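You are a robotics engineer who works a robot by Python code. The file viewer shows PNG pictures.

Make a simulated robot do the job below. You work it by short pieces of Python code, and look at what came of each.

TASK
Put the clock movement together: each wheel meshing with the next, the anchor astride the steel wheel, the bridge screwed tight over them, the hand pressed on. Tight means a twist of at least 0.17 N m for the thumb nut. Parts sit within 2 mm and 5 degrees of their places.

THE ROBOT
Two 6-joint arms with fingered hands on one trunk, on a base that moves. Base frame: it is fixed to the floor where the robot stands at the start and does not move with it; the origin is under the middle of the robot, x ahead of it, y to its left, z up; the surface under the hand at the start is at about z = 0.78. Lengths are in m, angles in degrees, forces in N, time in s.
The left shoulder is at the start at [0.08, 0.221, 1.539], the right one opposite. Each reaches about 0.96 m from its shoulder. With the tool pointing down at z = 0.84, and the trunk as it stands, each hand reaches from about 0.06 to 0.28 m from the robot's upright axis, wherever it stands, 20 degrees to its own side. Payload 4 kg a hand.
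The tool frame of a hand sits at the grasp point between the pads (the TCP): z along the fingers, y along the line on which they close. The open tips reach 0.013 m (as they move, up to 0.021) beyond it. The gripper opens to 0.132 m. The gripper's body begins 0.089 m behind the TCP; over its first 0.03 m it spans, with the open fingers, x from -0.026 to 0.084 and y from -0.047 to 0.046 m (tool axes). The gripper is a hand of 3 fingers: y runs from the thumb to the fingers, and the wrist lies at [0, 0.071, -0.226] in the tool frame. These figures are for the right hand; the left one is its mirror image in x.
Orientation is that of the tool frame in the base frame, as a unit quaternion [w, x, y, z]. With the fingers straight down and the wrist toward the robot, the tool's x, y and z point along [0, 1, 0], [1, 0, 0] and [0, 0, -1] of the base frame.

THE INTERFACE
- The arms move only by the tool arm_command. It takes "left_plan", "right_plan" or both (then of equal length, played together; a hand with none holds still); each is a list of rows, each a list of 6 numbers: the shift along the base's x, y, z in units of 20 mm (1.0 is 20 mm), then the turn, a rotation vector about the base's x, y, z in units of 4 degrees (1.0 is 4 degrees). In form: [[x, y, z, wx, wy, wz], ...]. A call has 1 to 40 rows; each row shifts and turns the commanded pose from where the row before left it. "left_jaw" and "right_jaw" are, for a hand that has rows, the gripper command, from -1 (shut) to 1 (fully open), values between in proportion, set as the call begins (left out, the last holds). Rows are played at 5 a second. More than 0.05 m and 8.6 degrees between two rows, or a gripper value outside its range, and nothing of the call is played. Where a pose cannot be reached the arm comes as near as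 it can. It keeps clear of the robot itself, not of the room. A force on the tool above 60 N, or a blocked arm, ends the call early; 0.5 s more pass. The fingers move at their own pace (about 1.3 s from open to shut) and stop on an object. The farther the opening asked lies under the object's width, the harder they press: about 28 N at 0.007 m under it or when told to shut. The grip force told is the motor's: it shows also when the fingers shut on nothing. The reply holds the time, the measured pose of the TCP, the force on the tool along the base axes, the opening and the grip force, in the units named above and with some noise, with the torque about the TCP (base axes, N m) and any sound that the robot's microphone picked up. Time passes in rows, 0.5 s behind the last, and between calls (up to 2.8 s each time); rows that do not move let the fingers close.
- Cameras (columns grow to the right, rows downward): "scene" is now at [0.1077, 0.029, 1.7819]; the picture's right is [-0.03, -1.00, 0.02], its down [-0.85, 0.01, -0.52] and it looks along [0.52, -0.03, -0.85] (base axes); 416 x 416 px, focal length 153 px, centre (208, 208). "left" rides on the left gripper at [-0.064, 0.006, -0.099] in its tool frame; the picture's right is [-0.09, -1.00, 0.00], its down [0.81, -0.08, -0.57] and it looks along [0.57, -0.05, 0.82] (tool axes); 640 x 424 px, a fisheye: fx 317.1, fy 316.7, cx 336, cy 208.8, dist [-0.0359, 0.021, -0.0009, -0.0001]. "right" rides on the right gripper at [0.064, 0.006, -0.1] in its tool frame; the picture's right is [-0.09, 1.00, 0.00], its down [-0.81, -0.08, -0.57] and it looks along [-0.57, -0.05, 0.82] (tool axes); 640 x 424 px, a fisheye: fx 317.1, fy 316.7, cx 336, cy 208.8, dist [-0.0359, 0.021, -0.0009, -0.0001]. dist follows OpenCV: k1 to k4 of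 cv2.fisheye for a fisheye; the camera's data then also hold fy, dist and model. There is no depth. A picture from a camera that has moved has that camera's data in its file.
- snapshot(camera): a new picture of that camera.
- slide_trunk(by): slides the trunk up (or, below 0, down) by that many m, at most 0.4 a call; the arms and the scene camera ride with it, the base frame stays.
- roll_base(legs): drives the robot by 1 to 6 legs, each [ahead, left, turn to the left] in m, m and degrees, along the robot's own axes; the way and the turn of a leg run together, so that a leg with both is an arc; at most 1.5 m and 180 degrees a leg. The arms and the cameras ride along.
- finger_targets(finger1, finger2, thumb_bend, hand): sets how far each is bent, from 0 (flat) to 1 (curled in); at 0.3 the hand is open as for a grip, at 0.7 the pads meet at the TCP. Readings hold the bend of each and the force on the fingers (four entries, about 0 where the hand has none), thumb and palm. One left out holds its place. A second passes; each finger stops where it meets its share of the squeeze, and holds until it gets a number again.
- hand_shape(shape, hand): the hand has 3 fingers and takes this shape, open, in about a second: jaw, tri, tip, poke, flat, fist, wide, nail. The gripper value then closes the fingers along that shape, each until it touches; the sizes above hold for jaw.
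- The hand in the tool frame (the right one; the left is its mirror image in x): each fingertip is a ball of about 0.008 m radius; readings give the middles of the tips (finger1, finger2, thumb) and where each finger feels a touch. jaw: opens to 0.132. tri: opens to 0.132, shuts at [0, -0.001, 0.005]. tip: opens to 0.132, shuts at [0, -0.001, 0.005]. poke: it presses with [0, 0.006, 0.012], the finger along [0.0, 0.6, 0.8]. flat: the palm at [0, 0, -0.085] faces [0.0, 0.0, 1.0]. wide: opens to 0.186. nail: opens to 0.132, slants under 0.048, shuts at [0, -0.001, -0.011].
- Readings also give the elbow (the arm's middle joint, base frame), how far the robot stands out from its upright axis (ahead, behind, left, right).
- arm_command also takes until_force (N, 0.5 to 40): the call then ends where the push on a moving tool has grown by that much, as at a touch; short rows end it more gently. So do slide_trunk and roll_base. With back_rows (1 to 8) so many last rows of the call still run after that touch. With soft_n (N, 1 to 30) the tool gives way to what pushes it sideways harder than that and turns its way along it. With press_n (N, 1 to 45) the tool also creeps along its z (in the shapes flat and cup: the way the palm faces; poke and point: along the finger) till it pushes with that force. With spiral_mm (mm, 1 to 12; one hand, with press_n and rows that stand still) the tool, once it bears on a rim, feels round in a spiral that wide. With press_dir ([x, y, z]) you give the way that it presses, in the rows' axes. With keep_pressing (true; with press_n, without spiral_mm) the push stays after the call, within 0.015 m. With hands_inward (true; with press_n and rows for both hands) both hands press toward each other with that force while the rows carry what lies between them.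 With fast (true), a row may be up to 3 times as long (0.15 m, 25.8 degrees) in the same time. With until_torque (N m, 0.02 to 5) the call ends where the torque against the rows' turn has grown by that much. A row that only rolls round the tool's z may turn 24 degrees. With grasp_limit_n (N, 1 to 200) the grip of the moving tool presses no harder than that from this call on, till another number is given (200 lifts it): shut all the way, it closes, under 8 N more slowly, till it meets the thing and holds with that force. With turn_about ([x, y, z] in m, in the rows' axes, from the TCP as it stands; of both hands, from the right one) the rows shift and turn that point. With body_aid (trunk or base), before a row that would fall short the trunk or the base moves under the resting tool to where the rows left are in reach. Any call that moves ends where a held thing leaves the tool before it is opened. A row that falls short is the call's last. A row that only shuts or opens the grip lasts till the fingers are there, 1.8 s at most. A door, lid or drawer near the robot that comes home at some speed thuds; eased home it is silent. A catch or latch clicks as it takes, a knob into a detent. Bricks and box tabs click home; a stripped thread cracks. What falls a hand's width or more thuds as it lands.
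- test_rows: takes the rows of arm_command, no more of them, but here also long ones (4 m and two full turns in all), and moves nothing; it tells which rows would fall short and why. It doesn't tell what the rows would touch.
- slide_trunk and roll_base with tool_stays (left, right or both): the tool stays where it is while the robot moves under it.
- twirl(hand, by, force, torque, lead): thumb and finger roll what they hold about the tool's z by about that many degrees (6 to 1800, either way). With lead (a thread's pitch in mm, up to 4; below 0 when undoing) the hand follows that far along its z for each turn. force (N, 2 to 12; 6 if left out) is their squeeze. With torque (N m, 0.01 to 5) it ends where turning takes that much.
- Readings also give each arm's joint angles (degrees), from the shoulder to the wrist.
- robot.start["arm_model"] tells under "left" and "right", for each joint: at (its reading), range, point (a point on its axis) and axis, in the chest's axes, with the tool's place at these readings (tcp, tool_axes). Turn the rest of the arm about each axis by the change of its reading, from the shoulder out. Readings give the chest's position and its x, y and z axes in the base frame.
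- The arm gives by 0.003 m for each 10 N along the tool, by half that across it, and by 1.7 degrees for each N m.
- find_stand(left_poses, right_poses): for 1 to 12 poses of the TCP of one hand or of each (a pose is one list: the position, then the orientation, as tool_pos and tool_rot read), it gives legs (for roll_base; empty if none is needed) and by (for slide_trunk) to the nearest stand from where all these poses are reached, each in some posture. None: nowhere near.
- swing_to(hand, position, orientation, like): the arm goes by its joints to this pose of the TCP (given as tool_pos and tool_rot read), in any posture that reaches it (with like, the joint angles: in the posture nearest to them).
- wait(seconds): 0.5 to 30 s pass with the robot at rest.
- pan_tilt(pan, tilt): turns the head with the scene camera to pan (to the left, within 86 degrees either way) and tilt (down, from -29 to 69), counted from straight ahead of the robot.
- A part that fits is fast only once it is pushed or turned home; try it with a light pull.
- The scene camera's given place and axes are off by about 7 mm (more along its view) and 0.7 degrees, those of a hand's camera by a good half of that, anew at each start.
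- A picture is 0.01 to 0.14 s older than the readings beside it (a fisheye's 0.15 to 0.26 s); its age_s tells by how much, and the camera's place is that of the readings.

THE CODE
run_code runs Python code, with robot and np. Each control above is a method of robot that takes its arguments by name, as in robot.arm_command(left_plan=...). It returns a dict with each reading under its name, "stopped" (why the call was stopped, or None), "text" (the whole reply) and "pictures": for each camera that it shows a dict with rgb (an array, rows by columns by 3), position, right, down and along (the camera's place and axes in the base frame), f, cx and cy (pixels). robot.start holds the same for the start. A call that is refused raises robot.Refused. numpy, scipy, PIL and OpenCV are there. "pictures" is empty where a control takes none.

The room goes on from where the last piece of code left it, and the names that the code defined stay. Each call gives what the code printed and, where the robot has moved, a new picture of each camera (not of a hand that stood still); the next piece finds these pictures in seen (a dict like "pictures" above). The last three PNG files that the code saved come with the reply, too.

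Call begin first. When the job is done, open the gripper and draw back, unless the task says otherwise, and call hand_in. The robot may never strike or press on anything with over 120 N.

Request:
begin()

```text
The code runs in /workdir/runs/start0.
time: 0.0
left_tool_pos: [0.272, 0.7338, 1.0073]
left_tool_rot: [0.002, 0.706, 0.708, 0.0]
left_wrist_force: [-0.8, -0.5, 0.1]
left_moment: [0.01, 0.03, 0.03]
left_finger_gap: 0.1319
left_grasp_force: 0.1
left_shape: jaw
left_bend: [0.3, 0.3, 0.3]
left_finger forces: [0.1, 0.0, 0.0, 0.0, 0.0, 0.0]
left_fingertips: [[-0.0124, 0.074, 0.0049], [0.012, 0.074, 0.0056], [0.0002, -0.075, 0.0037]]
left_joint angles: [62.4, 28.4, 0.0, 70.9, -38.7, -114.1, -73.5]
left_elbow: [0.1794, 0.408, 1.2258]
right_tool_pos: [0.6503, -0.1138, 1.0025]
right_tool_rot: [-0.001, 0.707, 0.707, -0.001]
right_wrist_force: [0.8, -0.3, -0.3]
right_moment: [0.0, -0.01, 0.02]
right_finger_gap: 0.132
right_grasp_force: 0.1
right_shape: jaw
right_bend: [0.3, 0.3, 0.3]
right_finger forces: [0.0, 0.1, 0.0, 0.1, 0.0, 0.0]
right_fingertips: [[0.0118, 0.0742, 0.0047], [-0.0123, 0.0737, 0.0054], [0.0005, -0.0743, 0.0041]]
right_joint angles: [-7.7, 52.7, 0.0, 23.8, 6.3, -115.9, 8.1]
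right_elbow: [0.3989, -0.1784, 1.3394]
trunk travel left (down, up): [-0.791, 0.049]
robot x, y, heading: [0.0013, 0.0008, 0.0]
stands out: [0.781, 0.29, 0.784, 0.289]
chest position: [0.0032, 0.0271, 1.5415]
chest axes: [[1.0, 0.0, -0.0029], [0.0, 0.9998, -0.0173], [0.0029, 0.0173, 0.9998]]
head pan, tilt: [-1.5, 58.5]
at 0 s; pictures: scene, right, left
```

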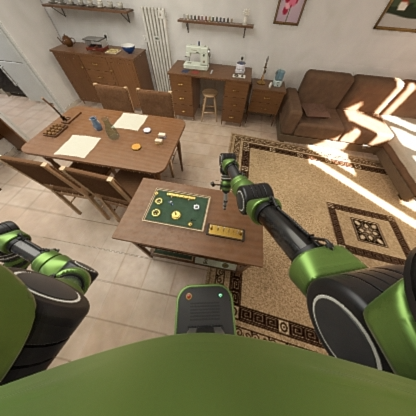

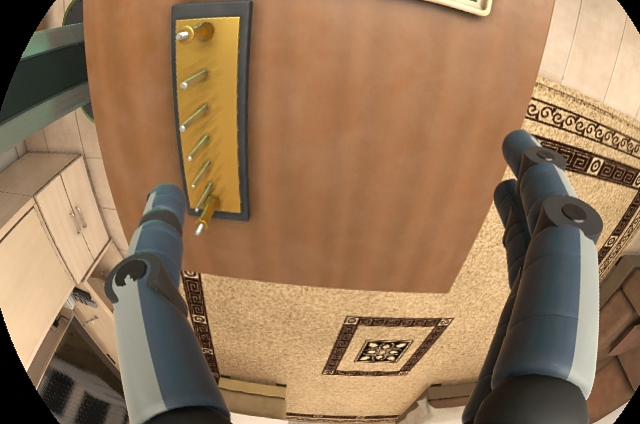

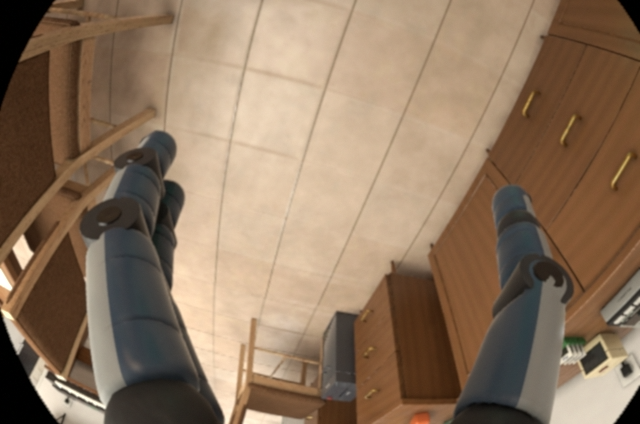

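```python
import numpy as np, cv2, pickle
from PIL import Image
s=robot.start
print(s.keys())
for k,v in s.items():
    if k not in('pictures','text'): print(k,v)
for k,p in s['pictures'].items():
    print(k,{a:(b if a!='rgb' else b.shape) for a,b in p.items()})
im=s['pictures']['scene']['rgb']
Image.fromarray(im[160:280,100:280]).resize((1260,840),Image.LANCZOS).save('a.png')
```

```text
dict_keys(['stopped', 'text', 'time', 'left_tool_pos', 'left_tool_rot', 'left_wrist_force', 'left_moment', 'left_finger_gap', 'left_grasp_force', 'left_shape', 'left_bend', 'left_finger forces', 'left_fingertips', 'left_joint angles', 'left_elbow', 'right_tool_pos', 'right_tool_rot', 'right_wrist_force', 'right_moment', 'right_finger_gap', 'right_grasp_force', 'right_shape', 'right_bend', 'right_finger forces', 'right_fingertips', 'right_joint angles', 'right_elbow', 'trunk travel left (down, up)', 'robot x, y, heading', 'stands out', 'chest position', 'chest axes', 'head pan, tilt', 'pictures', 'arm_model'])
stopped None
time 0.0
left_tool_pos [0.272, 0.7338, 1.0073]
left_tool_rot [0.002, 0.706, 0.708, 0.0]
left_wrist_force [-0.8, -0.5, 0.1]
left_moment [0.01, 0.03, 0.03]
left_finger_gap 0.1319
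left_grasp_force 0.1
left_shape jaw
left_bend [0.3, 0.3, 0.3]
left_finger forces [0.1, 0.0, 0.0, 0.0, 0.0, 0.0]
left_fingertips [[-0.0124, 0.074, 0.0049], [0.012, 0.074, 0.0056], [0.0002, -0.075, 0.0037]]
left_joint angles [62.4, 28.4, 0.0, 70.9, -38.7, -114.1, -73.5]
left_elbow [0.1794, 0.408, 1.2258]
right_tool_pos [0.6503, -0.1138, 1.0025]
right_tool_rot [-0.001, 0.707, 0.707, -0.001]
right_wrist_force [0.8, -0.3, -0.3]
right_moment [0.0, -0.01, 0.02]
right_finger_gap 0.132
right_grasp_force 0.1
right_shape jaw
right_bend [0.3, 0.3, 0.3]
right_finger forces [0.0, 0.1, 0.0, 0.1, 0.0, 0.0]
right_fingertips [[0.0118, 0.0742, 0.0047], [-0.0123, 0.0737, 0.0054], [0.0005, -0.0743, 0.0041]]
right_joint angles [-7.7, 52.7, 0.0, 23.8, 6.3, -115.9, 8.1]
right_elbow [0.3989, -0.1784, 1.3394]
trunk travel left (down, up) [-0.791, 0.049]
robot x, y, heading [0.0013, 0.0008, 0.0]
stands out [0.781, 0.29, 0.784, 0.289]
chest position [0.0032, 0.0271, 1.5415]
chest axes [[1.0, 0.0, -0.0029], [0.0, 0.9998, -0.0173], [0.0029, 0.0173, 0.9998]]
head pan, tilt [-1.5, 58.5]
arm_model {'left': {'at': [62.37, 28.41, 0.0, 70.91, -38.69, -114.08, -73.54], 'range': [[-107.0, 107.0], [-66.0, 124.0], [0.0, 0.0], [2.0, 147.0], [-164.0, 164.0], [-115.0, 115.0], [-172.0, 172.0]], 'point': [[0.0753, 0.1924, 0.1052], [0.0756, 0.1942, 0.0016], [0.1007, 0.2433, -0.0965], [0.1747, 0.3872, -0.3066], [0.2277, 0.4886, -0.3244], [0.334, 0.6913, -0.2829], [0.2895, 0.6929, -0.3369]], 'axis': [[-0.0029, -0.0173, 0.9998], [0.8859, -0.4637, -0.0055], [0.0, 0.0, 0.0], [0.8859, -0.4637, -0.0055], [-0.4572, -0.8713, -0.1784], [0.7403, -0.2616, -0.6193], [0.6366, -0.0235, 0.7708]], 'slides': [False, False, False, False, False, False, False], 'tcp': [0.2651, 0.6984, -0.509], 'tool_axes': [[-0.0024, 0.9995, 0.0324], [1.0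, 0.0022, 0.0081], [0.008, 0.0325, -0.9994]]}, 'right': {'at': [-7.73, 52.67, 0.0, 23.8, 6.29, -115.93, 8.13], 'range': [[-107.0, 107.0], [-66.0, 124.0], [0.0, 0.0], [2.0, 147.0], [-164.0, 164.0], [-115.0, 115.0], [-172.0, 172.0]], 'point': [[0.0753, -0.2492, 0.0975], [0.0756, -0.2474, -0.0061], [0.1645, -0.2342, -0.0738], [0.3945, -0.2008, -0.2016], [0.4913, -0.1866, -0.2636], [0.7155, -0.1553, -0.3168], [0.6707, -0.1535, -0.3706]], 'axis': [[0.0029, 0.0173, -0.9998], [0.1346, -0.9908, -0.0168], [0.0, 0.0, 0.0], [0.1346, -0.9908, -0.0168], [0.9641, 0.1348, -0.2289], [0.1086, -0.9864, -0.1234], [-0.6395, 0.0257, -0.7683]], 'slides': [False, False, False, False, False, False, False], 'tcp': [0.6458, -0.1477, -0.5426], 'tool_axes': [[0.0001, 0.9994, 0.0333], [1.0, -0.0002, 0.0043], [0.0043, 0.0333, -0.9994]]}}
scene {'position': array([0.1077, 0.029 , 1.7819]), 'right': array([-0.0261, -0.9995,  0.0174]), 'down': array([-0.8539,  0.0132, -0.5202]), 'along': array([ 0.5198, -0.0284, -0.8538]), 'f': 153.4, 'cx': 208.0, 'cy': 208.0, 'age_s': 0.044, 'rgb': (416, 416, 3)}
right {'position': array([ 0.6578, -0.0491,  1.0996]), 'right': array([ 0.9957, -0.0931, -0.0018]), 'down': array([-0.075 , -0.8135,  0.5768]), 'along': array([-0.0552, -0.5741, -0.8168]), 'f': 317.1, 'cx': 336.0, 'cy': 208.8, 'fy': 316.7, 'dist': array([-0.0359,  0.021 , -0.0009, -0.0001]), 'model': 'fisheye', 'age_s': 0.165, 'rgb': (424, 640, 3)}
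left {'position': array([0.2763, 0.6696, 1.1072]), 'right': array([-0.9953, -0.097 , -0.0013]), 'down': array([-0.0802,  0.8149,  0.574 ]), 'along': array([-0.0546,  0.5714, -0.8189]), 'f': 317.1, 'cx': 336.0, 'cy': 208.8, 'fy': 316.7, 'dist': array([-0.0359,  0.021 , -0.0009, -0.0001]), 'model': 'fisheye', 'age_s': 0.163, 'rgb': (424, 640, 3)}
at 0 s; pictures: a.png
```

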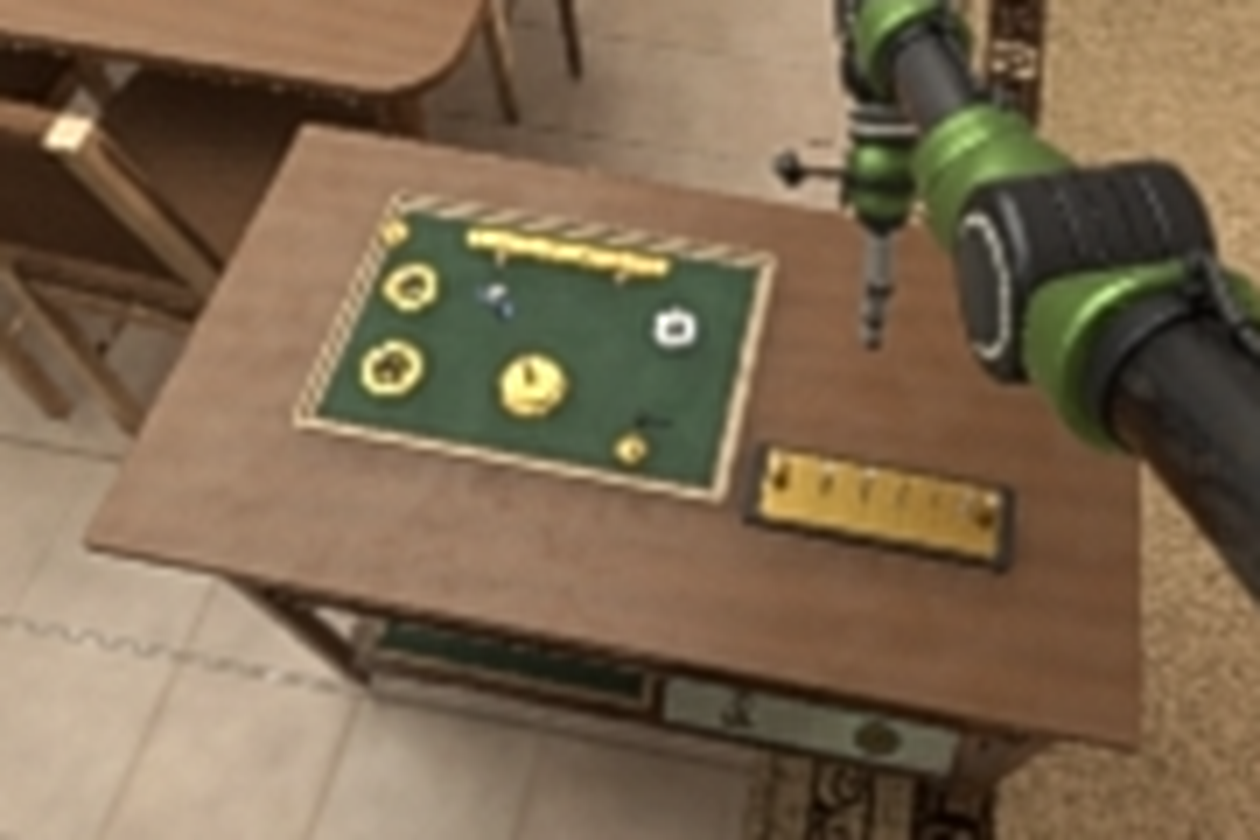

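```python
from scipy.spatial.transform import Rotation as Ro
from scipy.optimize import least_squares
def q2R(q): return Ro.from_quat([q[1],q[2],q[3],q[0]]).as_matrix()
def R2q(R):
    q=Ro.from_matrix(R).as_quat(); return [q[3],q[0],q[1],q[2]]
def camR(p): return np.array([p['right'],p['down'],p['along']]).T
def ray(p,uv):
    uv=np.atleast_2d(np.array(uv,float))
    x=(uv[:,0]-p['cx'])/p['f']; y=(uv[:,1]-p['cy'])/p.get('fy',p['f'])
    if p.get('model')=='fisheye':
        k=p['dist']; td=np.hypot(x,y); th=td.copy()
        for i in range(12):
            t2=th*th
            th=th-(th*(1+k[0]*t2+k[1]*t2**2+k[2]*t2**3+k[3]*t2**4)-td)/(1+3*k[0]*t2+5*k[1]*t2**2+7*k[2]*t2**3+9*k[3]*t2**4)
        s=np.sin(th)/np.maximum(td,1e-9); d=np.c_[x*s,y*s,np.cos(th)]
    else:
        d=np.c_[x,y,np.ones_like(x)]; d/=np.linalg.norm(d,axis=1)[:,None]
    return d@camR(p).T
def proj(p,X):
    X=np.atleast_2d(np.array(X,float)); d=(X-p['position'])@camR(p)
    if p.get('model')=='fisheye':
        k=p['dist']; r=np.hypot(d[:,0],d[:,1]); th=np.arctan2(r,d[:,2]); t2=th*th
        td=th*(1+k[0]*t2+k[1]*t2**2+k[2]*t2**3+k[3]*t2**4); s=td/np.maximum(r,1e-12)
        return np.c_[p['cx']+p['f']*d[:,0]*s,p['cy']+p['fy']*d[:,1]*s]
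    return np.c_[p['cx']+p['f']*d[:,0]/d[:,2],p['cy']+p['f']*d[:,1]/d[:,2]]
def onz(p,uv,z):
    d=ray(p,uv); t=(z-p['position'][2])/d[:,2]; return p['position']+d*t[:,None]
def tri(obs):
    A=np.zeros((3,3));b=np.zeros(3)
    for p,uv in obs:
        d=ray(p,uv)[0]; M=np.eye(3)-np.outer(d,d); A+=M;b+=M@p['position']
    X=np.linalg.solve(A,b)
    return X,[np.round(proj(p,X)[0]-np.array(uv),1) for p,uv in obs]
def ortho(p,c,w,h,z,res=0.0004,grid=0.01):
    # top view: up = +x, left = +y ; w = extent along y, h = extent along x
    nx=int(h/res);ny=int(w/res)
    xs=c[0]+h/2-(np.arange(nx)+.5)*res; ys=c[1]+w/2-(np.arange(ny)+.5)*res
    Y,X=np.meshgrid(ys,xs); P=np.c_[X.ravel(),Y.ravel(),np.full(X.size,z)]
    uv=proj(p,P).astype(np.float32)
    im=cv2.remap(p['rgb'],uv[:,0].reshape(nx,ny),uv[:,1].reshape(nx,ny),cv2.INTER_CUBIC)
    if grid:
        for x in np.arange(np.ceil(xs[-1]/grid)*grid,xs[0],grid):
            r=int(round((xs[0]-x)/res)); cv2.line(im,(0,r),(10,r),(255,0,0),1); cv2.putText(im,'%.3f'%x,(12,r+4),0,0.35,(255,255,255),1)
        for y in np.arange(np.ceil(ys[-1]/grid)*grid,ys[0],grid):
            cc=int(round((ys[0]-y)/res)); cv2.line(im,(cc,0),(cc,10),(255,0,0),1); cv2.putText(im,'%.2f'%y,(cc-14,22),0,0.35,(255,255,255),1)
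    return im
def save(im,n='a.png'): Image.fromarray(im).save(n)
def crop(p,x0,y0,x1,y1,k=4,ticks=True):
    im=p['rgb'] if isinstance(p,dict) else p
    o=cv2.resize(im[y0:y1,x0:x1],None,fx=k,fy=k,interpolation=cv2.INTER_CUBIC)
    if ticks:
        st=10 if k>=4 else 20
        if k<2.5: st=40
        for x in range((x0//st+1)*st,x1,st):
            c=int((x-x0+.5)*k); cv2.line(o,(c,0),(c,8),(255,0,0),1); cv2.putText(o,str(x),(c-12,20),0,0.35,(0,255,255),1)
        for y in range((y0//st+1)*st,y1,st):
            c=int((y-y0+.5)*k); cv2.line(o,(0,c),(8,c),(255,0,0),1); cv2.putText(o,str(y),(10,c+4),0,0.35,(0,255,255),1)
    return o
np.set_printoptions(precision=4,suppress=True,linewidth=160)
ps=s['pictures']['scene']; pr=s['pictures']['right']
for n,uv in dict(tblFL=(88,545),tblFR=(1140,750),tblBL=(305,125),trayFL=(297,420),trayFR=(722,497),trayBR=(775,258),trayBL=(397,195),plL=(780,480),plR=(985,518),w1=(392,368),w2=(410,287),barrel=(532,385),steel=(675,328),anchor=(497,300),nut1=(393,232),nut2=(630,448),hand=(650,422),brL=(470,238),brR=(668,265)).items():
    print(n,onz(ps,[100+uv[0]/7-.5,160+uv[1]/7-.5],0.78))
print(onz(pr,[[203,31],[212,205],[172,5],[252,2],[249,220],[190,213]],0.79))
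save(crop(pr,140,0,300,260,4))
```

```text
tblFL [[0.495  0.6516 0.78  ]]
tblFR [[ 0.284  -0.3324  0.78  ]]
tblBL [[1.0357 0.5477 0.78  ]]
trayFL [[0.6274 0.4776 0.78  ]]
trayFR [[0.5334 0.0381 0.78  ]]
trayBR [[ 0.8267 -0.0249  0.78  ]]
trayBL [[0.9242 0.4188 0.78  ]]
plL [[ 0.5508 -0.0207  0.78  ]]
plR [[ 0.506  -0.2236  0.78  ]]
w1 [[0.6881 0.3892 0.78  ]]
w2 [[0.7925 0.3849 0.78  ]]
barrel [[0.6649 0.2385 0.78  ]]
steel [[0.7339 0.0881 0.78  ]]
anchor [[0.7736 0.2863 0.78  ]]
nut1 [[0.8696 0.4153 0.78  ]]
nut2 [[0.5893 0.1321 0.78  ]]
hand [[0.6188 0.1124 0.78  ]]
brL [[0.8598 0.3259 0.78  ]]
brR [[0.8186 0.0973 0.78  ]]
[[ 0.5262 -0.0405  0.79  ]
 [ 0.4822 -0.2466  0.79  ]
 [ 0.4969 -0.003   0.79  ]
 [ 0.5805 -0.0226  0.79  ]
 [ 0.5258 -0.2739  0.79  ]
 [ 0.4454 -0.2558  0.79  ]]
at 0 s; pictures: a.png
```

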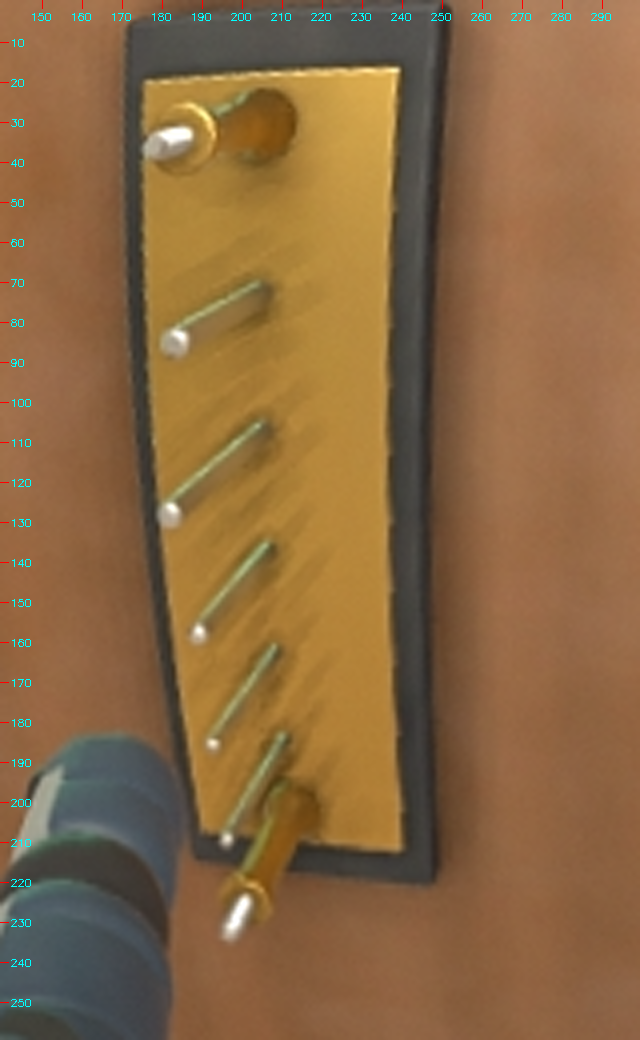

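```python
def Rdown(yaw=0,tilt=None):
    R0=np.array([[0,1,0],[1,0,0],[0,0,-1]],float).T
    return Ro.from_euler('z',yaw,degrees=True).as_matrix()@R0
def pose(p,yaw=0): return list(map(float,p))+list(map(float,R2q(Rdown(yaw))))
pts=[(0.688,0.389),(0.79,0.385),(0.87,0.415),(0.59,0.13),(0.84,0.21),(0.526,-0.04),(0.482,-0.247)]
for yaw in (0,-12,30,78):
    r=robot.find_stand(right_poses=[pose((x,y,0.79),yaw) for x,y in pts]+[pose((x,y,0.93),yaw) for x,y in [pts[2],pts[3],pts[6]]])
    print(yaw,r['text'] if isinstance(r,dict) else r)
r=robot.find_stand(left_poses=[pose((x,y,0.79),0) for x,y in pts]+[pose((x,y,0.93),0) for x,y in [pts[2],pts[3],pts[6]]])
print(r)
```

```text
0 legs: None
by: None
-12 legs: None
by: None
30 legs: None
by: None
78 legs: None
by: None
{'stopped': None, 'text': 'legs: [[1.2, -0.225, 0.0], [0.0, 0.0, 90.0]]\nby: -0.2', 'legs': [[1.2, -0.225, 0.0], [0.0, 0.0, 90.0]], 'by': -0.2, 'pictures': {}}
at 0 s; pictures: scene
```

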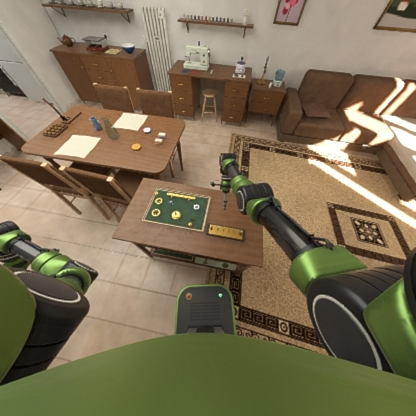

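```python
AM=s['arm_model']
def fk(hand,q,cp,cA):
    m=AM[hand]; R=np.eye(3); t=np.zeros(3); pts=[]
    for i in range(7):
        pts.append(R@np.array(m['point'][i])+t)
        if i==2: continue
        a=np.array(m['axis'][i]); a=a/np.linalg.norm(a); p=np.array(m['point'][i])
        Ri=Ro.from_rotvec(a*np.radians(q[i]-m['at'][i])).as_matrix()
        t=t+R@(p-Ri@p); R=R@Ri
    C=np.array(cA).T
    return np.array(cp)+C@(R@np.array(m['tcp'])+t), C@R@np.array(m['tool_axes']).T, np.array(cp)+np.array(pts)@C.T
print(fk('right',s['right_joint angles'],s['chest position'],s['chest axes']))
idx=[0,1,3,4,5,6]
def ik(hand,p,R,cp,cA,q0):
    m=AM[hand]; rg=np.array(m['range'])[idx]
    def f(x):
        q=np.zeros(7); q[idx]=x; P,RR,_=fk(hand,q,cp,cA)
        return np.r_[(P-p)*1000,np.degrees(Ro.from_matrix(RR@R.T).as_rotvec())*3]
    x0=np.clip(np.array(q0)[idx],rg[:,0]+1,rg[:,1]-1)
    r=least_squares(f,x0,bounds=(rg[:,0],rg[:,1]),max_nfev=40)
    return r.x,np.linalg.norm(r.fun)
import time
t0=time.time()
for dz in (-0.2,-0.3,-0.4,-0.5):
    cp=np.array(s['chest position'])+[0,0,dz]
    print('dz',dz)
    for (x,y) in pts:
        out=[]
        for z in (0.79,0.92):
            q,e=ik('right',np.array([x,y,z]),Rdown(0),cp,s['chest axes'],[-7,40,0,50,0,-100,8])
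            out.append((np.round(q).astype(int).tolist(),round(e,1)))
        print((x,y),out)
print(time.time()-t0)
```

```text
(array([ 0.6479, -0.1301,  1.    ]), array([[ 0.0004,  1.    ,  0.0024],
       [ 0.9998, -0.0003,  0.0166],
       [ 0.0166,  0.0024, -0.9998]]), array([[ 0.0788, -0.2204,  1.6431],
       [ 0.0788, -0.2204,  1.5395],
       [ 0.1675, -0.2084,  1.4713],
       [ 0.3972, -0.1773,  1.3424],
       [ 0.4939, -0.1642,  1.28  ],
       [ 0.718 , -0.134 ,  1.2257],
       [ 0.6731, -0.133 ,  1.172 ]]))
dz -0.2
(0.688, 0.389) [([-43, 61, 12, 27, -68, 33], np.float64(159.0)), ([-42, 70, 12, 26, -80, 37], np.float64(129.5))]
(0.79, 0.385) [([-39, 61, 12, 25, -62, 28], np.float64(210.5)), ([-38, 70, 12, 24, -72, 32], np.float64(179.1))]
(0.87, 0.415) [([-38, 62, 12, 25, -56, 25], np.float64(270.4)), ([-37, 69, 12, 24, -63, 28], np.float64(237.1))]
(0.59, 0.13) [([-31, 58, 12, 20, -100, 29], np.float64(18.8)), ([-31, 73, 2, 21, -111, 32], np.float64(7.0))]
(0.84, 0.21) [([-28, 61, 12, 18, -70, 21], np.float64(172.6)), ([-28, 70, 12, 18, -82, 25], np.float64(143.5))]
(0.526, -0.04) [([-19, 59, 2, 13, -112, 18], np.float64(48.2)), ([-20, 8, 109, 21, -115, 36], np.float64(123.0))]
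(0.482, -0.247) [([4, -1, 101, -3, -115, -5], np.float64(84.0)), ([4, -9, 126, -3, -115, -6], np.float64(135.5))]
dz -0.3
(0.688, 0.389) [([-42, 68, 12, 26, -77, 36], np.float64(134.9)), ([-42, 77, 12, 26, -88, 41], np.float64(117.6))]
(0.79, 0.385) [([-39, 68, 12, 24, -69, 31], np.float64(184.9)), ([-38, 76, 12, 24, -79, 34], np.float64(165.7))]
(0.87, 0.415) [([-37, 67, 12, 24, -62, 28], np.float64(243.4)), ([-37, 75, 12, 24, -69, 31], np.float64(221.8))]
(0.59, 0.13) [([-31, 64, 16, 21, -115, 34], np.float64(3.3)), ([-32, 80, 2, 23, -115, 40], np.float64(37.5))]
(0.84, 0.21) [([-28, 68, 12, 18, -79, 24], np.float64(148.8)), ([-28, 77, 12, 18, -91, 27], np.float64(131.7))]
(0.526, -0.04) [([-20, 9, 103, 20, -115, 34], np.float64(111.2)), ([-18, 7, 122, 29, -115, 43], np.float64(159.8))]
(0.482, -0.247) [([4, -7, 121, -3, -115, -6], np.float64(124.2)), ([4, -11, 139, -4, -115, -7], np.float64(172.6))]
dz -0.4
(0.688, 0.389) [([-42, 75, 12, 26, -86, 40], np.float64(120.3)), ([-42, 84, 12, 27, -95, 44], np.float64(113.8))]
(0.79, 0.385) [([-38, 74, 12, 24, -77, 34], np.float64(168.8)), ([-38, 83, 12, 25, -85, 37], np.float64(160.7))]
(0.87, 0.415) [([-37, 74, 12, 24, -67, 30], np.float64(225.4)), ([-37, 82, 12, 24, -74, 33], np.float64(214.9))]
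(0.59, 0.13) [([-31, 78, 2, 22, -115, 37], np.float64(24.7)), ([-32, 88, 2, 25, -115, 49], np.float64(75.3))]
(0.84, 0.21) [([-28, 75, 12, 18, -88, 26], np.float64(134.3)), ([-27, 84, 12, 19, -98, 29], np.float64(128.0))]
(0.526, -0.04) [([-19, 7, 119, 26, -115, 41], np.float64(149.1)), ([-8, 21, 121, 70, -115, 79], np.float64(190.6))]
(0.482, -0.247) [([4, -10, 135, -4, -115, -7], np.float64(161.5)), ([3, -8, 147, -6, -115, -8], np.float64(210.3))]
dz -0.5
(0.688, 0.389) [([-42, 82, 12, 27, -93, 43], np.float64(114.1)), ([-42, 91, 12, 28, -100, 47], np.float64(117.6))]
(0.79, 0.385) [([-38, 81, 12, 25, -84, 36], np.float64(161.4)), ([-38, 90, 12, 26, -90, 39], np.float64(163.4))]
(0.87, 0.415) [([-37, 80, 12, 24, -73, 32], np.float64(216.1)), ([-37, 88, 12, 25, -78, 35], np.float64(215.8))]
(0.59, 0.13) [([-32, 86, 2, 24, -115, 46], np.float64(65.0)), ([-23, 56, 80, 74, -115, 94], np.float64(155.3))]
(0.84, 0.21) [([-27, 82, 12, 19, -96, 28], np.float64(128.3)), ([-27, 91, 12, 20, -103, 31], np.float64(131.9))]
(0.526, -0.04) [([-14, 12, 126, 44, -115, 56], np.float64(183.2)), ([-3, 42, 110, 108, -115, 119], np.float64(187.5))]
(0.482, -0.247) [([3, -10, 147, -5, -115, -8], np.float64(198.6)), ([-10, 4, 147, -48, -115, -35], np.float64(251.5))]
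6.1013407707214355
at 0 s; pictures: none, as the robot has not moved
```

```python
def rodr(a,t):
    K=np.array([[0,-a[2],a[1]],[a[2],0,-a[0]],[-a[1],a[0],0]]); return np.eye(3)+np.sin(t)*K+(1-np.cos(t))*K@K
AMn={h:dict(ax=[np.array(a)/max(np.linalg.norm(a),1e-9) for a in AM[h]['axis']],pt=np.array(AM[h]['point']),at=np.array(AM[h]['at']),tcp=np.array(AM[h]['tcp']),TA=np.array(AM[h]['tool_axes']).T,rg=np.array(AM[h]['range'])[idx]) for h in AM}
def fkJ(hand,x):
    m=AMn[hand]; R=np.eye(3); t=np.zeros(3); P=[];A=[]
    for j,i in enumerate(idx):
        p=m['pt'][i]; P.append(R@p+t); A.append(R@m['ax'][i])
        Ri=rodr(m['ax'][i],np.radians(x[j]-m['at'][i])); t=t+R@(p-Ri@p); R=R@Ri
    T=R@m['tcp']+t; A=np.array(A);P=np.array(P)
    return T,R@m['TA'],np.vstack([np.cross(A,T-P).T,A.T]),P
def ik2(hand,p,R,cp,x0,C=None):
    C=np.eye(3) if C is None else C
    p=C.T@(np.array(p)-cp); R=C.T@R; rg=AMn[hand]['rg']; x=np.array(x0,float)
    for it in range(40):
        T,RR,J,P=fkJ(hand,x); E=R@RR.T
        e=np.r_[p-T,0.3*Ro.from_matrix(E).as_rotvec()]; J[3:]*=0.3
        if np.linalg.norm(e)<2e-4: break
        dx=np.degrees(np.linalg.solve(J.T@J+1e-4*np.eye(6),J.T@e)); dx*=min(1,25/np.abs(dx).max())
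        x=np.clip(x+dx,rg[:,0],rg[:,1])
    return x,np.linalg.norm(e)
def seeds(yaw):
    y=(yaw+180)%360-180
    return [[-10,30,60,a,-80,b] for a,b in ((0,y),(0,-y),(40,y),(-40,y))]
def feas(hand,p,yaw,cp,C=None):
    best=None
    for x0 in seeds(yaw):
        x,e=ik2(hand,p,Rdown(yaw),cp,x0,C)
        if e<1e-3: return x
    return None
t0=time.time()
C0=np.array(s['chest axes']).T
for dz in (-0.1,-0.25,-0.4):
    cp=np.array(s['chest position'])+[0,0,dz]
    print('dz',dz, list(range(-150,181,30)))
    for (x,y) in pts:
        print((x,y),' '.join(('%5d'%(q[4]) if (q:=feas('right',[x,y,0.8],yaw,cp,C0)) is not None else '    .') for yaw in range(-150,181,30)))
print(time.time()-t0)
```

```text
dz -0.1 [-150, -120, -90, -60, -30, 0, 30, 60, 90, 120, 150, 180]
(0.688, 0.389)     .     .     .     .     .     .     .     .     .     .     .     .
(0.79, 0.385)     .     .     .     .     .     .     .     .     .     .     .     .
(0.87, 0.415)     .     .     .     .     .     .     .     .     .     .     .     .
(0.59, 0.13)   -37   -43   -55     .     .     .     .     .     .     .     .   -46
(0.84, 0.21)     .     .     .     .     .     .     .     .     .     .     .     .
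(0.526, -0.04)   -49   -61   -78   -95  -108     .     .  -112  -102   -86   -69   -53
(0.482, -0.247)   -60   -79   -97  -113     .     .     .  -109   -93   -74   -56     .
dz -0.25 [-150, -120, -90, -60, -30, 0, 30, 60, 90, 120, 150, 180]
(0.688, 0.389)     .     .     .     .     .     .     .     .     .     .     .     .
(0.79, 0.385)     .     .     .     .     .     .     .     .     .     .     .     .
(0.87, 0.415)     .     .     .     .     .     .     .     .     .     .     .     .
(0.59, 0.13)     .   -68   -80   -95  -107     .     .     .  -108   -99   -85   -71
(0.84, 0.21)     .     .     .     .     .     .     .     .     .     .     .     .
(0.526, -0.04)   -74   -82   -98  -114     .     .     .     .     .  -105   -89   -77
(0.482, -0.247)   -83   -98     .     .     .     .     .     .  -112   -94   -80     .
dz -0.4 [-150, -120, -90, -60, -30, 0, 30, 60, 90, 120, 150, 180]
(0.688, 0.389)     .     .     .     .     .     .     .     .     .     .     .     .
(0.79, 0.385)     .     .     .     .     .     .     .     .     .     .     .     .
(0.87, 0.415)     .     .     .     .     .     .     .     .     .     .     .     .
(0.59, 0.13)     .   -88   -98  -111     .     .     .     .     .     .  -101   -90
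(0.84, 0.21)     .     .     .     .     .     .     .     .     .     .     .     .
(0.526, -0.04)     .  -104     .     .     .     .     .     .     .     .  -108  -100
(0.482, -0.247)  -107     .     .     .     .     .     .     .     .     .  -105     .
31.191996335983276
at 0 s; pictures: none, as the robot has not moved
```

```python
r=robot.pan_tilt(pan=45,tilt=60)
print(r['text'])
p=robot.snapshot(camera='scene')['pictures']['scene']
ps2=p
a=ortho(ps,(0.5,0.4),2.4,2.0,0.0,res=0.003,grid=0.2)
b=ortho(p,(0.5,0.4),2.4,2.0,0.0,res=0.003,grid=0.2)
save(np.hstack([a,b]),'a.png')
save(crop(p,0,0,416,416,2.4),'b.png')
```

```text
time: 1.5
left_tool_pos: [0.2715, 0.7318, 1.0073]
left_tool_rot: [0.002, 0.706, 0.709, 0.0]
left_wrist_force: [0.6, 0.6, 0.4]
left_moment: [-0.02, -0.01, 0.01]
left_finger_gap: 0.1319
left_grasp_force: 0.2
left_shape: jaw
left_bend: [0.3, 0.3, 0.3]
left_finger forces: [0.0, 0.1, 0.0, 0.0, 0.1, 0.0]
left_fingertips: [[-0.0124, 0.074, 0.0049], [0.012, 0.074, 0.0056], [0.0002, -0.075, 0.0037]]
left_joint angles: [62.4, 28.3, 0.0, 71.1, -38.7, -114.3, -73.6]
left_elbow: [0.1794, 0.408, 1.2258]
right_tool_pos: [0.6504, -0.1139, 1.0028]
right_tool_rot: [-0.001, 0.707, 0.707, -0.001]
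right_wrist_force: [-0.8, 0.4, -0.1]
right_moment: [-0.05, -0.04, 0.0]
right_finger_gap: 0.132
right_grasp_force: 0.0
right_shape: jaw
right_bend: [0.3, 0.3, 0.3]
right_finger forces: [0.0, 0.0, 0.0, 0.0, 0.1, 0.0]
right_fingertips: [[0.0118, 0.0742, 0.0047], [-0.0123, 0.0737, 0.0054], [0.0005, -0.0743, 0.0041]]
right_joint angles: [-7.7, 53.0, 0.0, 23.3, 6.3, -115.8, 8.1]
right_elbow: [0.3982, -0.1787, 1.3449]
trunk travel left (down, up): [-0.791, 0.049]
robot x, y, heading: [0.0013, 0.0008, 0.0]
stands out: [0.782, 0.29, 0.784, 0.289]
chest position: [0.0032, 0.0271, 1.5415]
chest axes: [[1.0, -0.0001, -0.0029], [0.0, 0.9998, -0.0173], [0.0029, 0.0173, 0.9998]]
head pan, tilt: [44.9, 60.0]
at 2 s; pictures: scene, a.png, b.png
```

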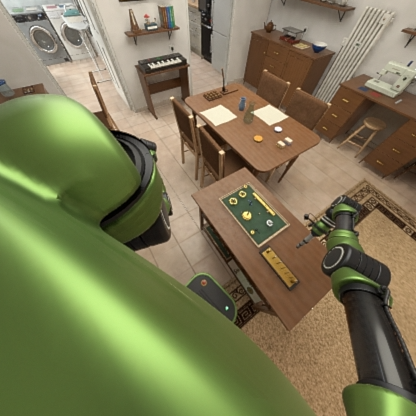

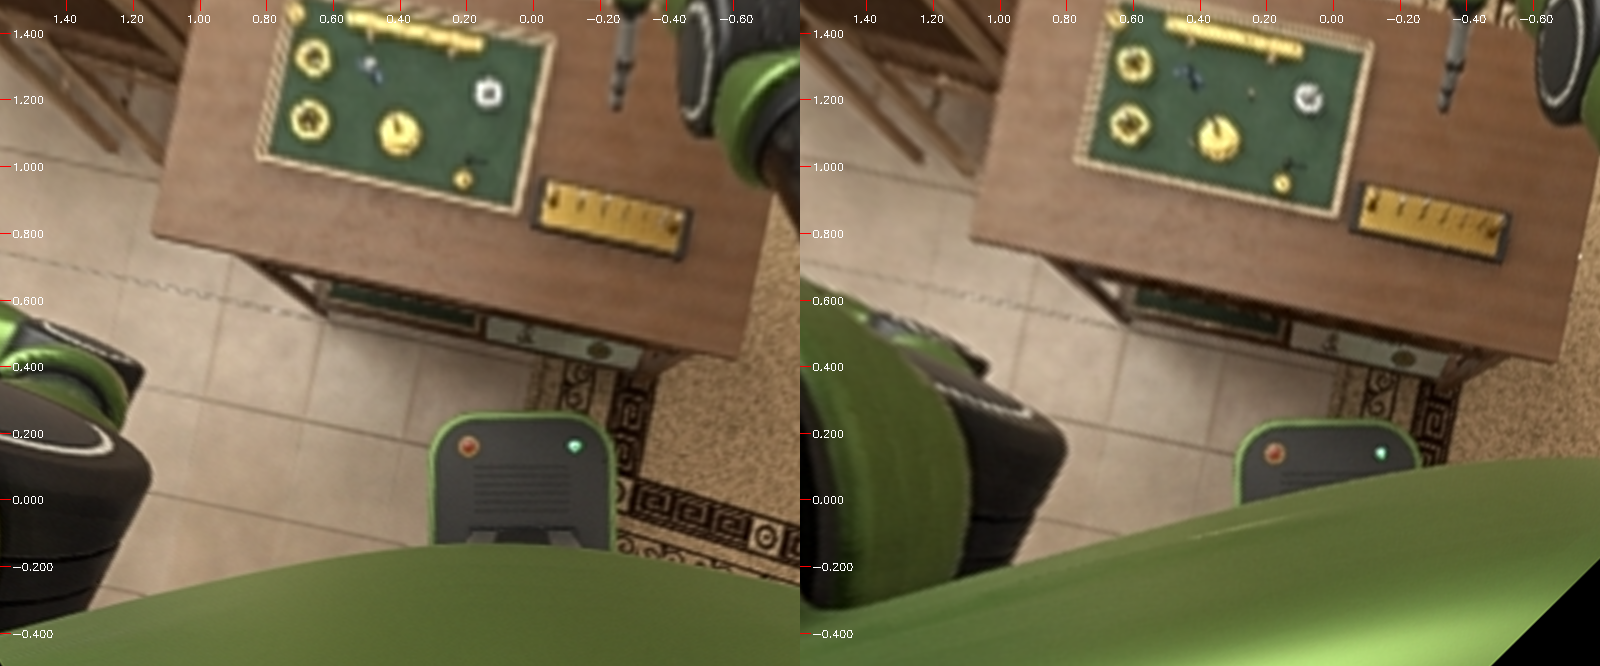

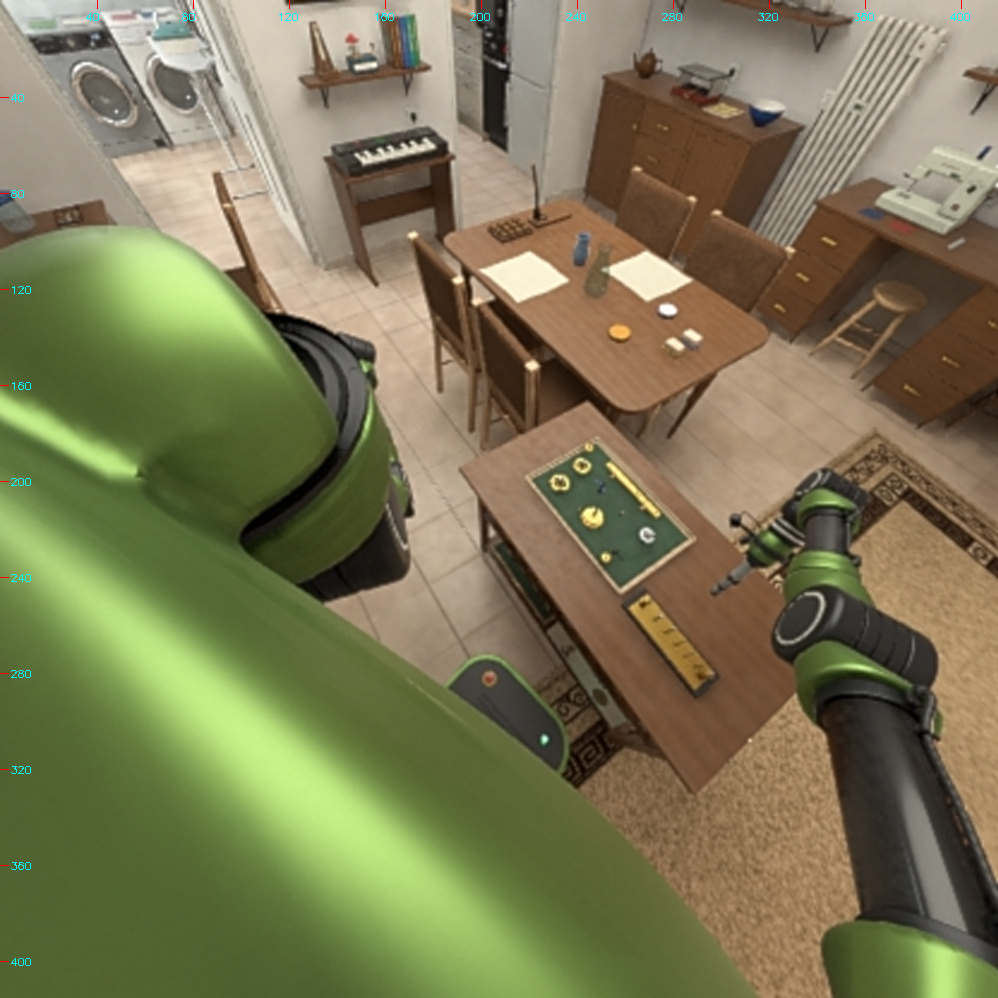

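```python
t0=time.time()
yaws=[60,90,120,150,170,-170,-150,-120,-90,-60]
for dz in (0,-0.1,-0.2,-0.3):
    cp=np.array([0,0,1.5415+dz]); print('dz',dz,yaws)
    for rr in (0.3,0.4,0.5,0.6,0.65,0.7,0.75):
        o=[]
        for z in (0.79,0.92):
            row=[]
            for yaw in yaws:
                x,e=ik2('right',[0.075+rr,-0.248,z],Rdown(yaw),cp,[0,30,60,-30*np.sin(np.radians(yaw)),-80,-yaw])
                if e>1e-3: x,e=ik2('right',[0.075+rr,-0.248,z],Rdown(yaw),cp,[0,30,60,30*np.sin(np.radians(yaw)),-80,yaw])
                row.append('%5d'%x[4] if e<1e-3 else '    .')
            o.append(''.join(row))
        print('%.2f'%rr,' | '.join(o))
print(time.time()-t0)
cp=np.array([0,0,1.5415-0.15])
for yaw in yaws: print(yaw,feas('right',[0.075+0.55,-0.248,0.8],yaw,cp))
```

```text
dz 0 [60, 90, 120, 150, 170, -170, -150, -120, -90, -60]
0.30   -98  -83  -64  -42  -31  -32  -44  -66  -85  -99 |     . -100  -80  -60  -52  -52  -62  -82 -102    .
0.40   -93  -79  -61  -42  -32  -33  -43  -63  -81  -93 |  -114  -98  -79  -61  -54  -55  -62  -80  -99    .
0.50     .    .  -55  -37  -28  -29  -38  -55    .    . |  -107  -93  -75  -59  -53  -53  -60  -76  -94 -108
0.60     .    .    .    .    .    .    .    .    .    . |     .  -77  -66  -52  -46  -46  -52  -67  -78    .
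0.65     .    .    .    .    .    .    .    .    .    . |     .    .    .  -43  -38  -38  -44    .    .    .
0.70     .    .    .    .    .    .    .    .    .    . |     .    .    .    .    .    .    .    .    .    .
0.75     .    .    .    .    .    .    .    .    .    . |     .    .    .    .    .    .    .    .    .    .
dz -0.1 [60, 90, 120, 150, 170, -170, -150, -120, -90, -60]
0.30  -113  -96  -76  -56  -47  -48  -57  -78  -98 -114 |     . -113  -94  -76  -69  -69  -77  -95    .    .
0.40  -110  -94  -75  -57  -50  -50  -58  -76  -95 -111 |     . -110  -92  -77  -71  -71  -78  -94 -112    .
0.50  -102  -88  -71  -54  -48  -48  -55  -72  -89 -102 |     . -105  -88  -74  -69  -69  -75  -89 -106    .
0.60     .    .  -60  -46  -40  -40  -47  -61    .    . |  -108  -96  -81  -68  -63  -63  -68  -82  -97 -109
0.65     .    .    .    .  -28  -29    .    .    .    . |     .  -86  -75  -62  -57  -57  -63  -75  -86    .
0.70     .    .    .    .    .    .    .    .    .    . |     .    .    .  -53  -49  -49  -53    .    .    .
0.75     .    .    .    .    .    .    .    .    .    . |     .    .    .    .    .    .    .    .    .    .
dz -0.2 [60, 90, 120, 150, 170, -170, -150, -120, -90, -60]
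0.30     . -109  -89  -71  -63  -64  -72  -91 -111    . |     .    . -109  -94  -88  -89  -95 -110    .    .
0.40     . -107  -88  -72  -66  -66  -73  -90 -108    . |     .    . -106  -93  -89  -89  -94 -107    .    .
0.50     . -102  -85  -70  -64  -65  -70  -86 -103    . |     .    . -101  -89  -85  -85  -90 -102    .    .
0.60  -102  -92  -77  -63  -58  -58  -64  -78  -93 -102 |     . -108  -93  -81  -77  -78  -82  -94 -109    .
0.65     .    .  -70  -57  -52  -52  -58  -71    .    . |  -111 -101  -87  -76  -72  -72  -77  -88 -102 -111
0.70     .    .    .  -46  -42  -42  -46    .    .    . |     .    .  -79  -69  -65  -65  -69  -80    .    .
0.75     .    .    .    .    .    .    .    .    .    . |     .    .    .  -56  -53  -53  -56    .    .    .
dz -0.3 [60, 90, 120, 150, 170, -170, -150, -120, -90, -60]
0.30     .    . -104  -88  -82  -82  -89 -106    .    . |     .    .    .    .    .    .    .    .    .    .
0.40     .    . -102  -88  -83  -84  -89 -103    .    . |     .    .    . -110    . -108 -111    .    .    .
0.50     . -113  -97  -85  -80  -80  -85  -98 -114    . |     .    . -112 -103    . -101 -104 -113    .    .
0.60     . -105  -90  -77  -73  -73  -78  -90 -105    . |     .    . -103  -94    .  -91  -94 -104    .    .
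0.65  -102  -98  -84  -72  -68  -68  -73  -85  -98 -102 |     . -111  -98  -88  -85  -85  -89  -99 -112    .
0.70     .    .  -75  -65  -61  -61  -65  -76    .    . |     . -101  -90  -81  -78  -78  -81  -91 -101    .
0.75     .    .    .    .  -47  -47    .    .    .    . |     .    .    .  -71  -68  -68  -71    .    .    .
21.41944932937622
60 [  -5.3152   36.2077   46.3102  -33.9621 -105.8864  -57.162 ]
90 [ -6.6375  28.4057  59.4458 -40.7097 -92.8518 -83.6813]
120 [  -6.0501   21.5094   70.28    -38.142   -76.4821 -110.111 ]
150 [  -3.3552   16.7037   77.3917  -24.6719  -61.4257 -141.4648]
170 [  -0.6625   15.1752   79.6108   -9.2112  -55.7184 -167.2146]
-170 [  2.2696  15.2239  79.6166   8.5348 -55.988  165.1088]
-150 [  4.9335  16.8466  77.3983  23.6451 -62.1325 139.6804]
-120 [  7.5465  21.7505  70.2826  36.5005 -77.4433 108.8312]
-90 [  8.0388  28.6595  59.454   38.6233 -93.703   82.6581]
-60 [   6.6457   36.4117   46.3089   31.5603 -106.4527   56.2167]
at 2 s; pictures: none, as the robot has not moved
```

```python
def show(r,h='right'):
    print('t',r['time'],'stop:',r['stopped'],'pos',r[h+'_tool_pos'],'F',r[h+'_wrist_force'],'M',r[h+'_moment'],'gap',r[h+'_finger_gap'],'gf',r[h+'_grasp_force'],'q',r[h+'_joint angles'])
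    known=('time','left_','right_','trunk travel','robot x','stands out','chest ','head pan')
    for l in r['text'].split('\n'):
        if l.strip() and not l.startswith(known): print('  >>',l)
r=robot.pan_tilt(pan=0,tilt=60)
r=robot.roll_base(legs=[[0,0,-12],[0,0.43,0],[0.08,0,0]])
show(r); print(r['robot x, y, heading'],r['chest position'],r['chest axes'])
```

```text
t 8.5 stop: None pos [0.7819, 0.1617, 1.0001] F [0.0, 0.3, -0.2] M [-0.01, -0.01, 0.02] gap 0.132 gf 0.0 q [-9.4, 54.3, 0.0, 21.0, 6.6, -114.3, 10.2]
[0.1671, 0.4061, -11.9] [0.1684, 0.4078, 1.5396] [[0.9792, -0.2029, -0.0016], [0.2029, 0.9792, -0.0015], [0.0019, 0.0011, 1.0]]
at 9 s; pictures: scene, right, left
```

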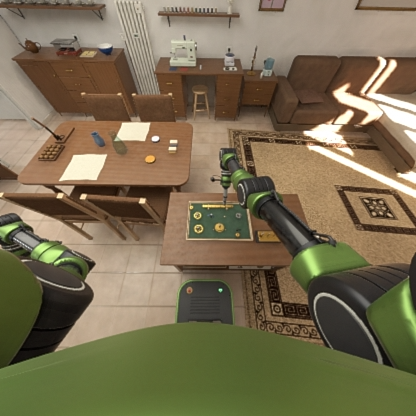

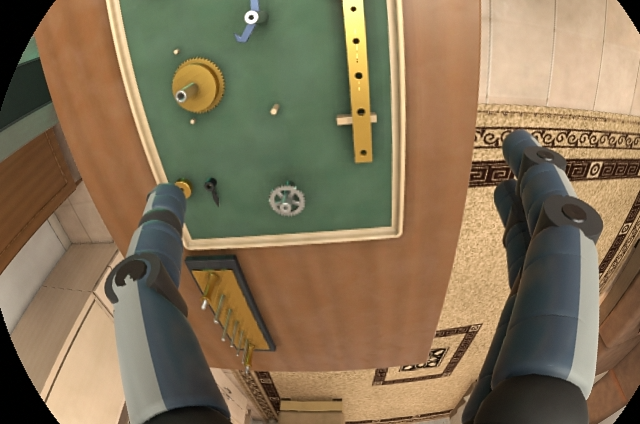

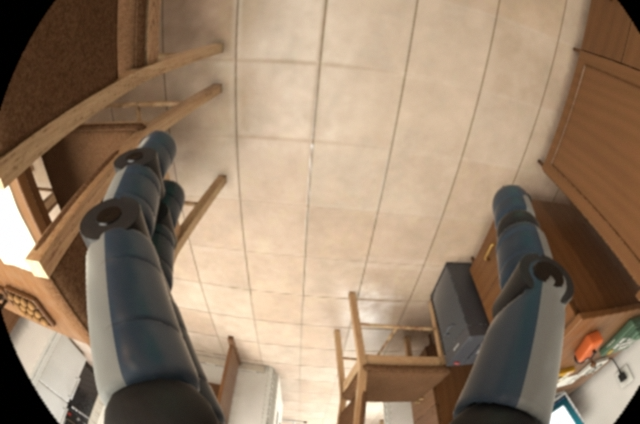

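```python
PICS={}
PICS['t0']=seen['right']; PICS['p0']=pr
save(crop(seen['right'],140,0,420,260,4))
```

```text
at 9 s; pictures: a.png
```

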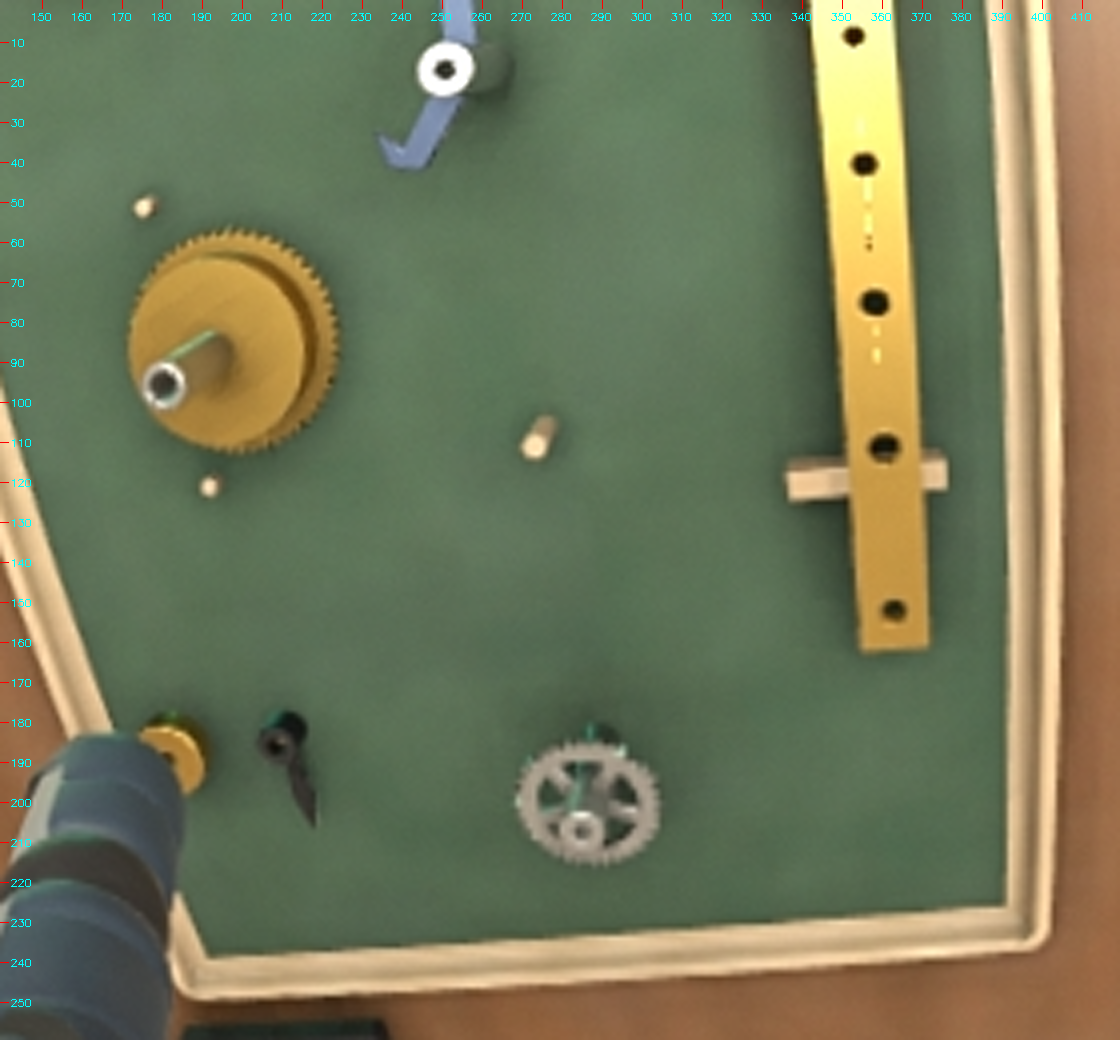

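```python
LAST={'r':r}
def upd(r):
    LAST['r']=r; return r
def cur(h='right'):
    r=LAST['r']; return np.array(r[h+'_tool_pos']),q2R(r[h+'_tool_rot'])
def yawof(R): return np.degrees(np.arctan2(R[1,1],R[0,1]))
r=upd(robot.swing_to(hand='right',position=[0.74,0.27,1.02],orientation=list(map(float,R2q(Rdown(-135)))),like=[-10,20,0,75,30,-75,125]))
show(r)
r=upd(robot.slide_trunk(by=-0.07)); show(r)
```

```text
t 12.4 stop: None pos [0.7398, 0.2702, 1.0199] F [-0.7, 0.5, -0.4] M [0.01, -0.02, 0.02] gap 0.132 gf 0.2 q [-17.1, 17.7, 0.0, 87.6, 25.1, -74.1, 140.1]
t 13.8 stop: None pos [0.74, 0.2699, 0.9516] F [0.1, -0.2, -0.3] M [0.02, 0.02, -0.03] gap 0.132 gf 0.1 q [-17.1, 17.7, 0.0, 87.8, 25.1, -74.2, 140.2]
at 14 s; pictures: scene, right, left
```

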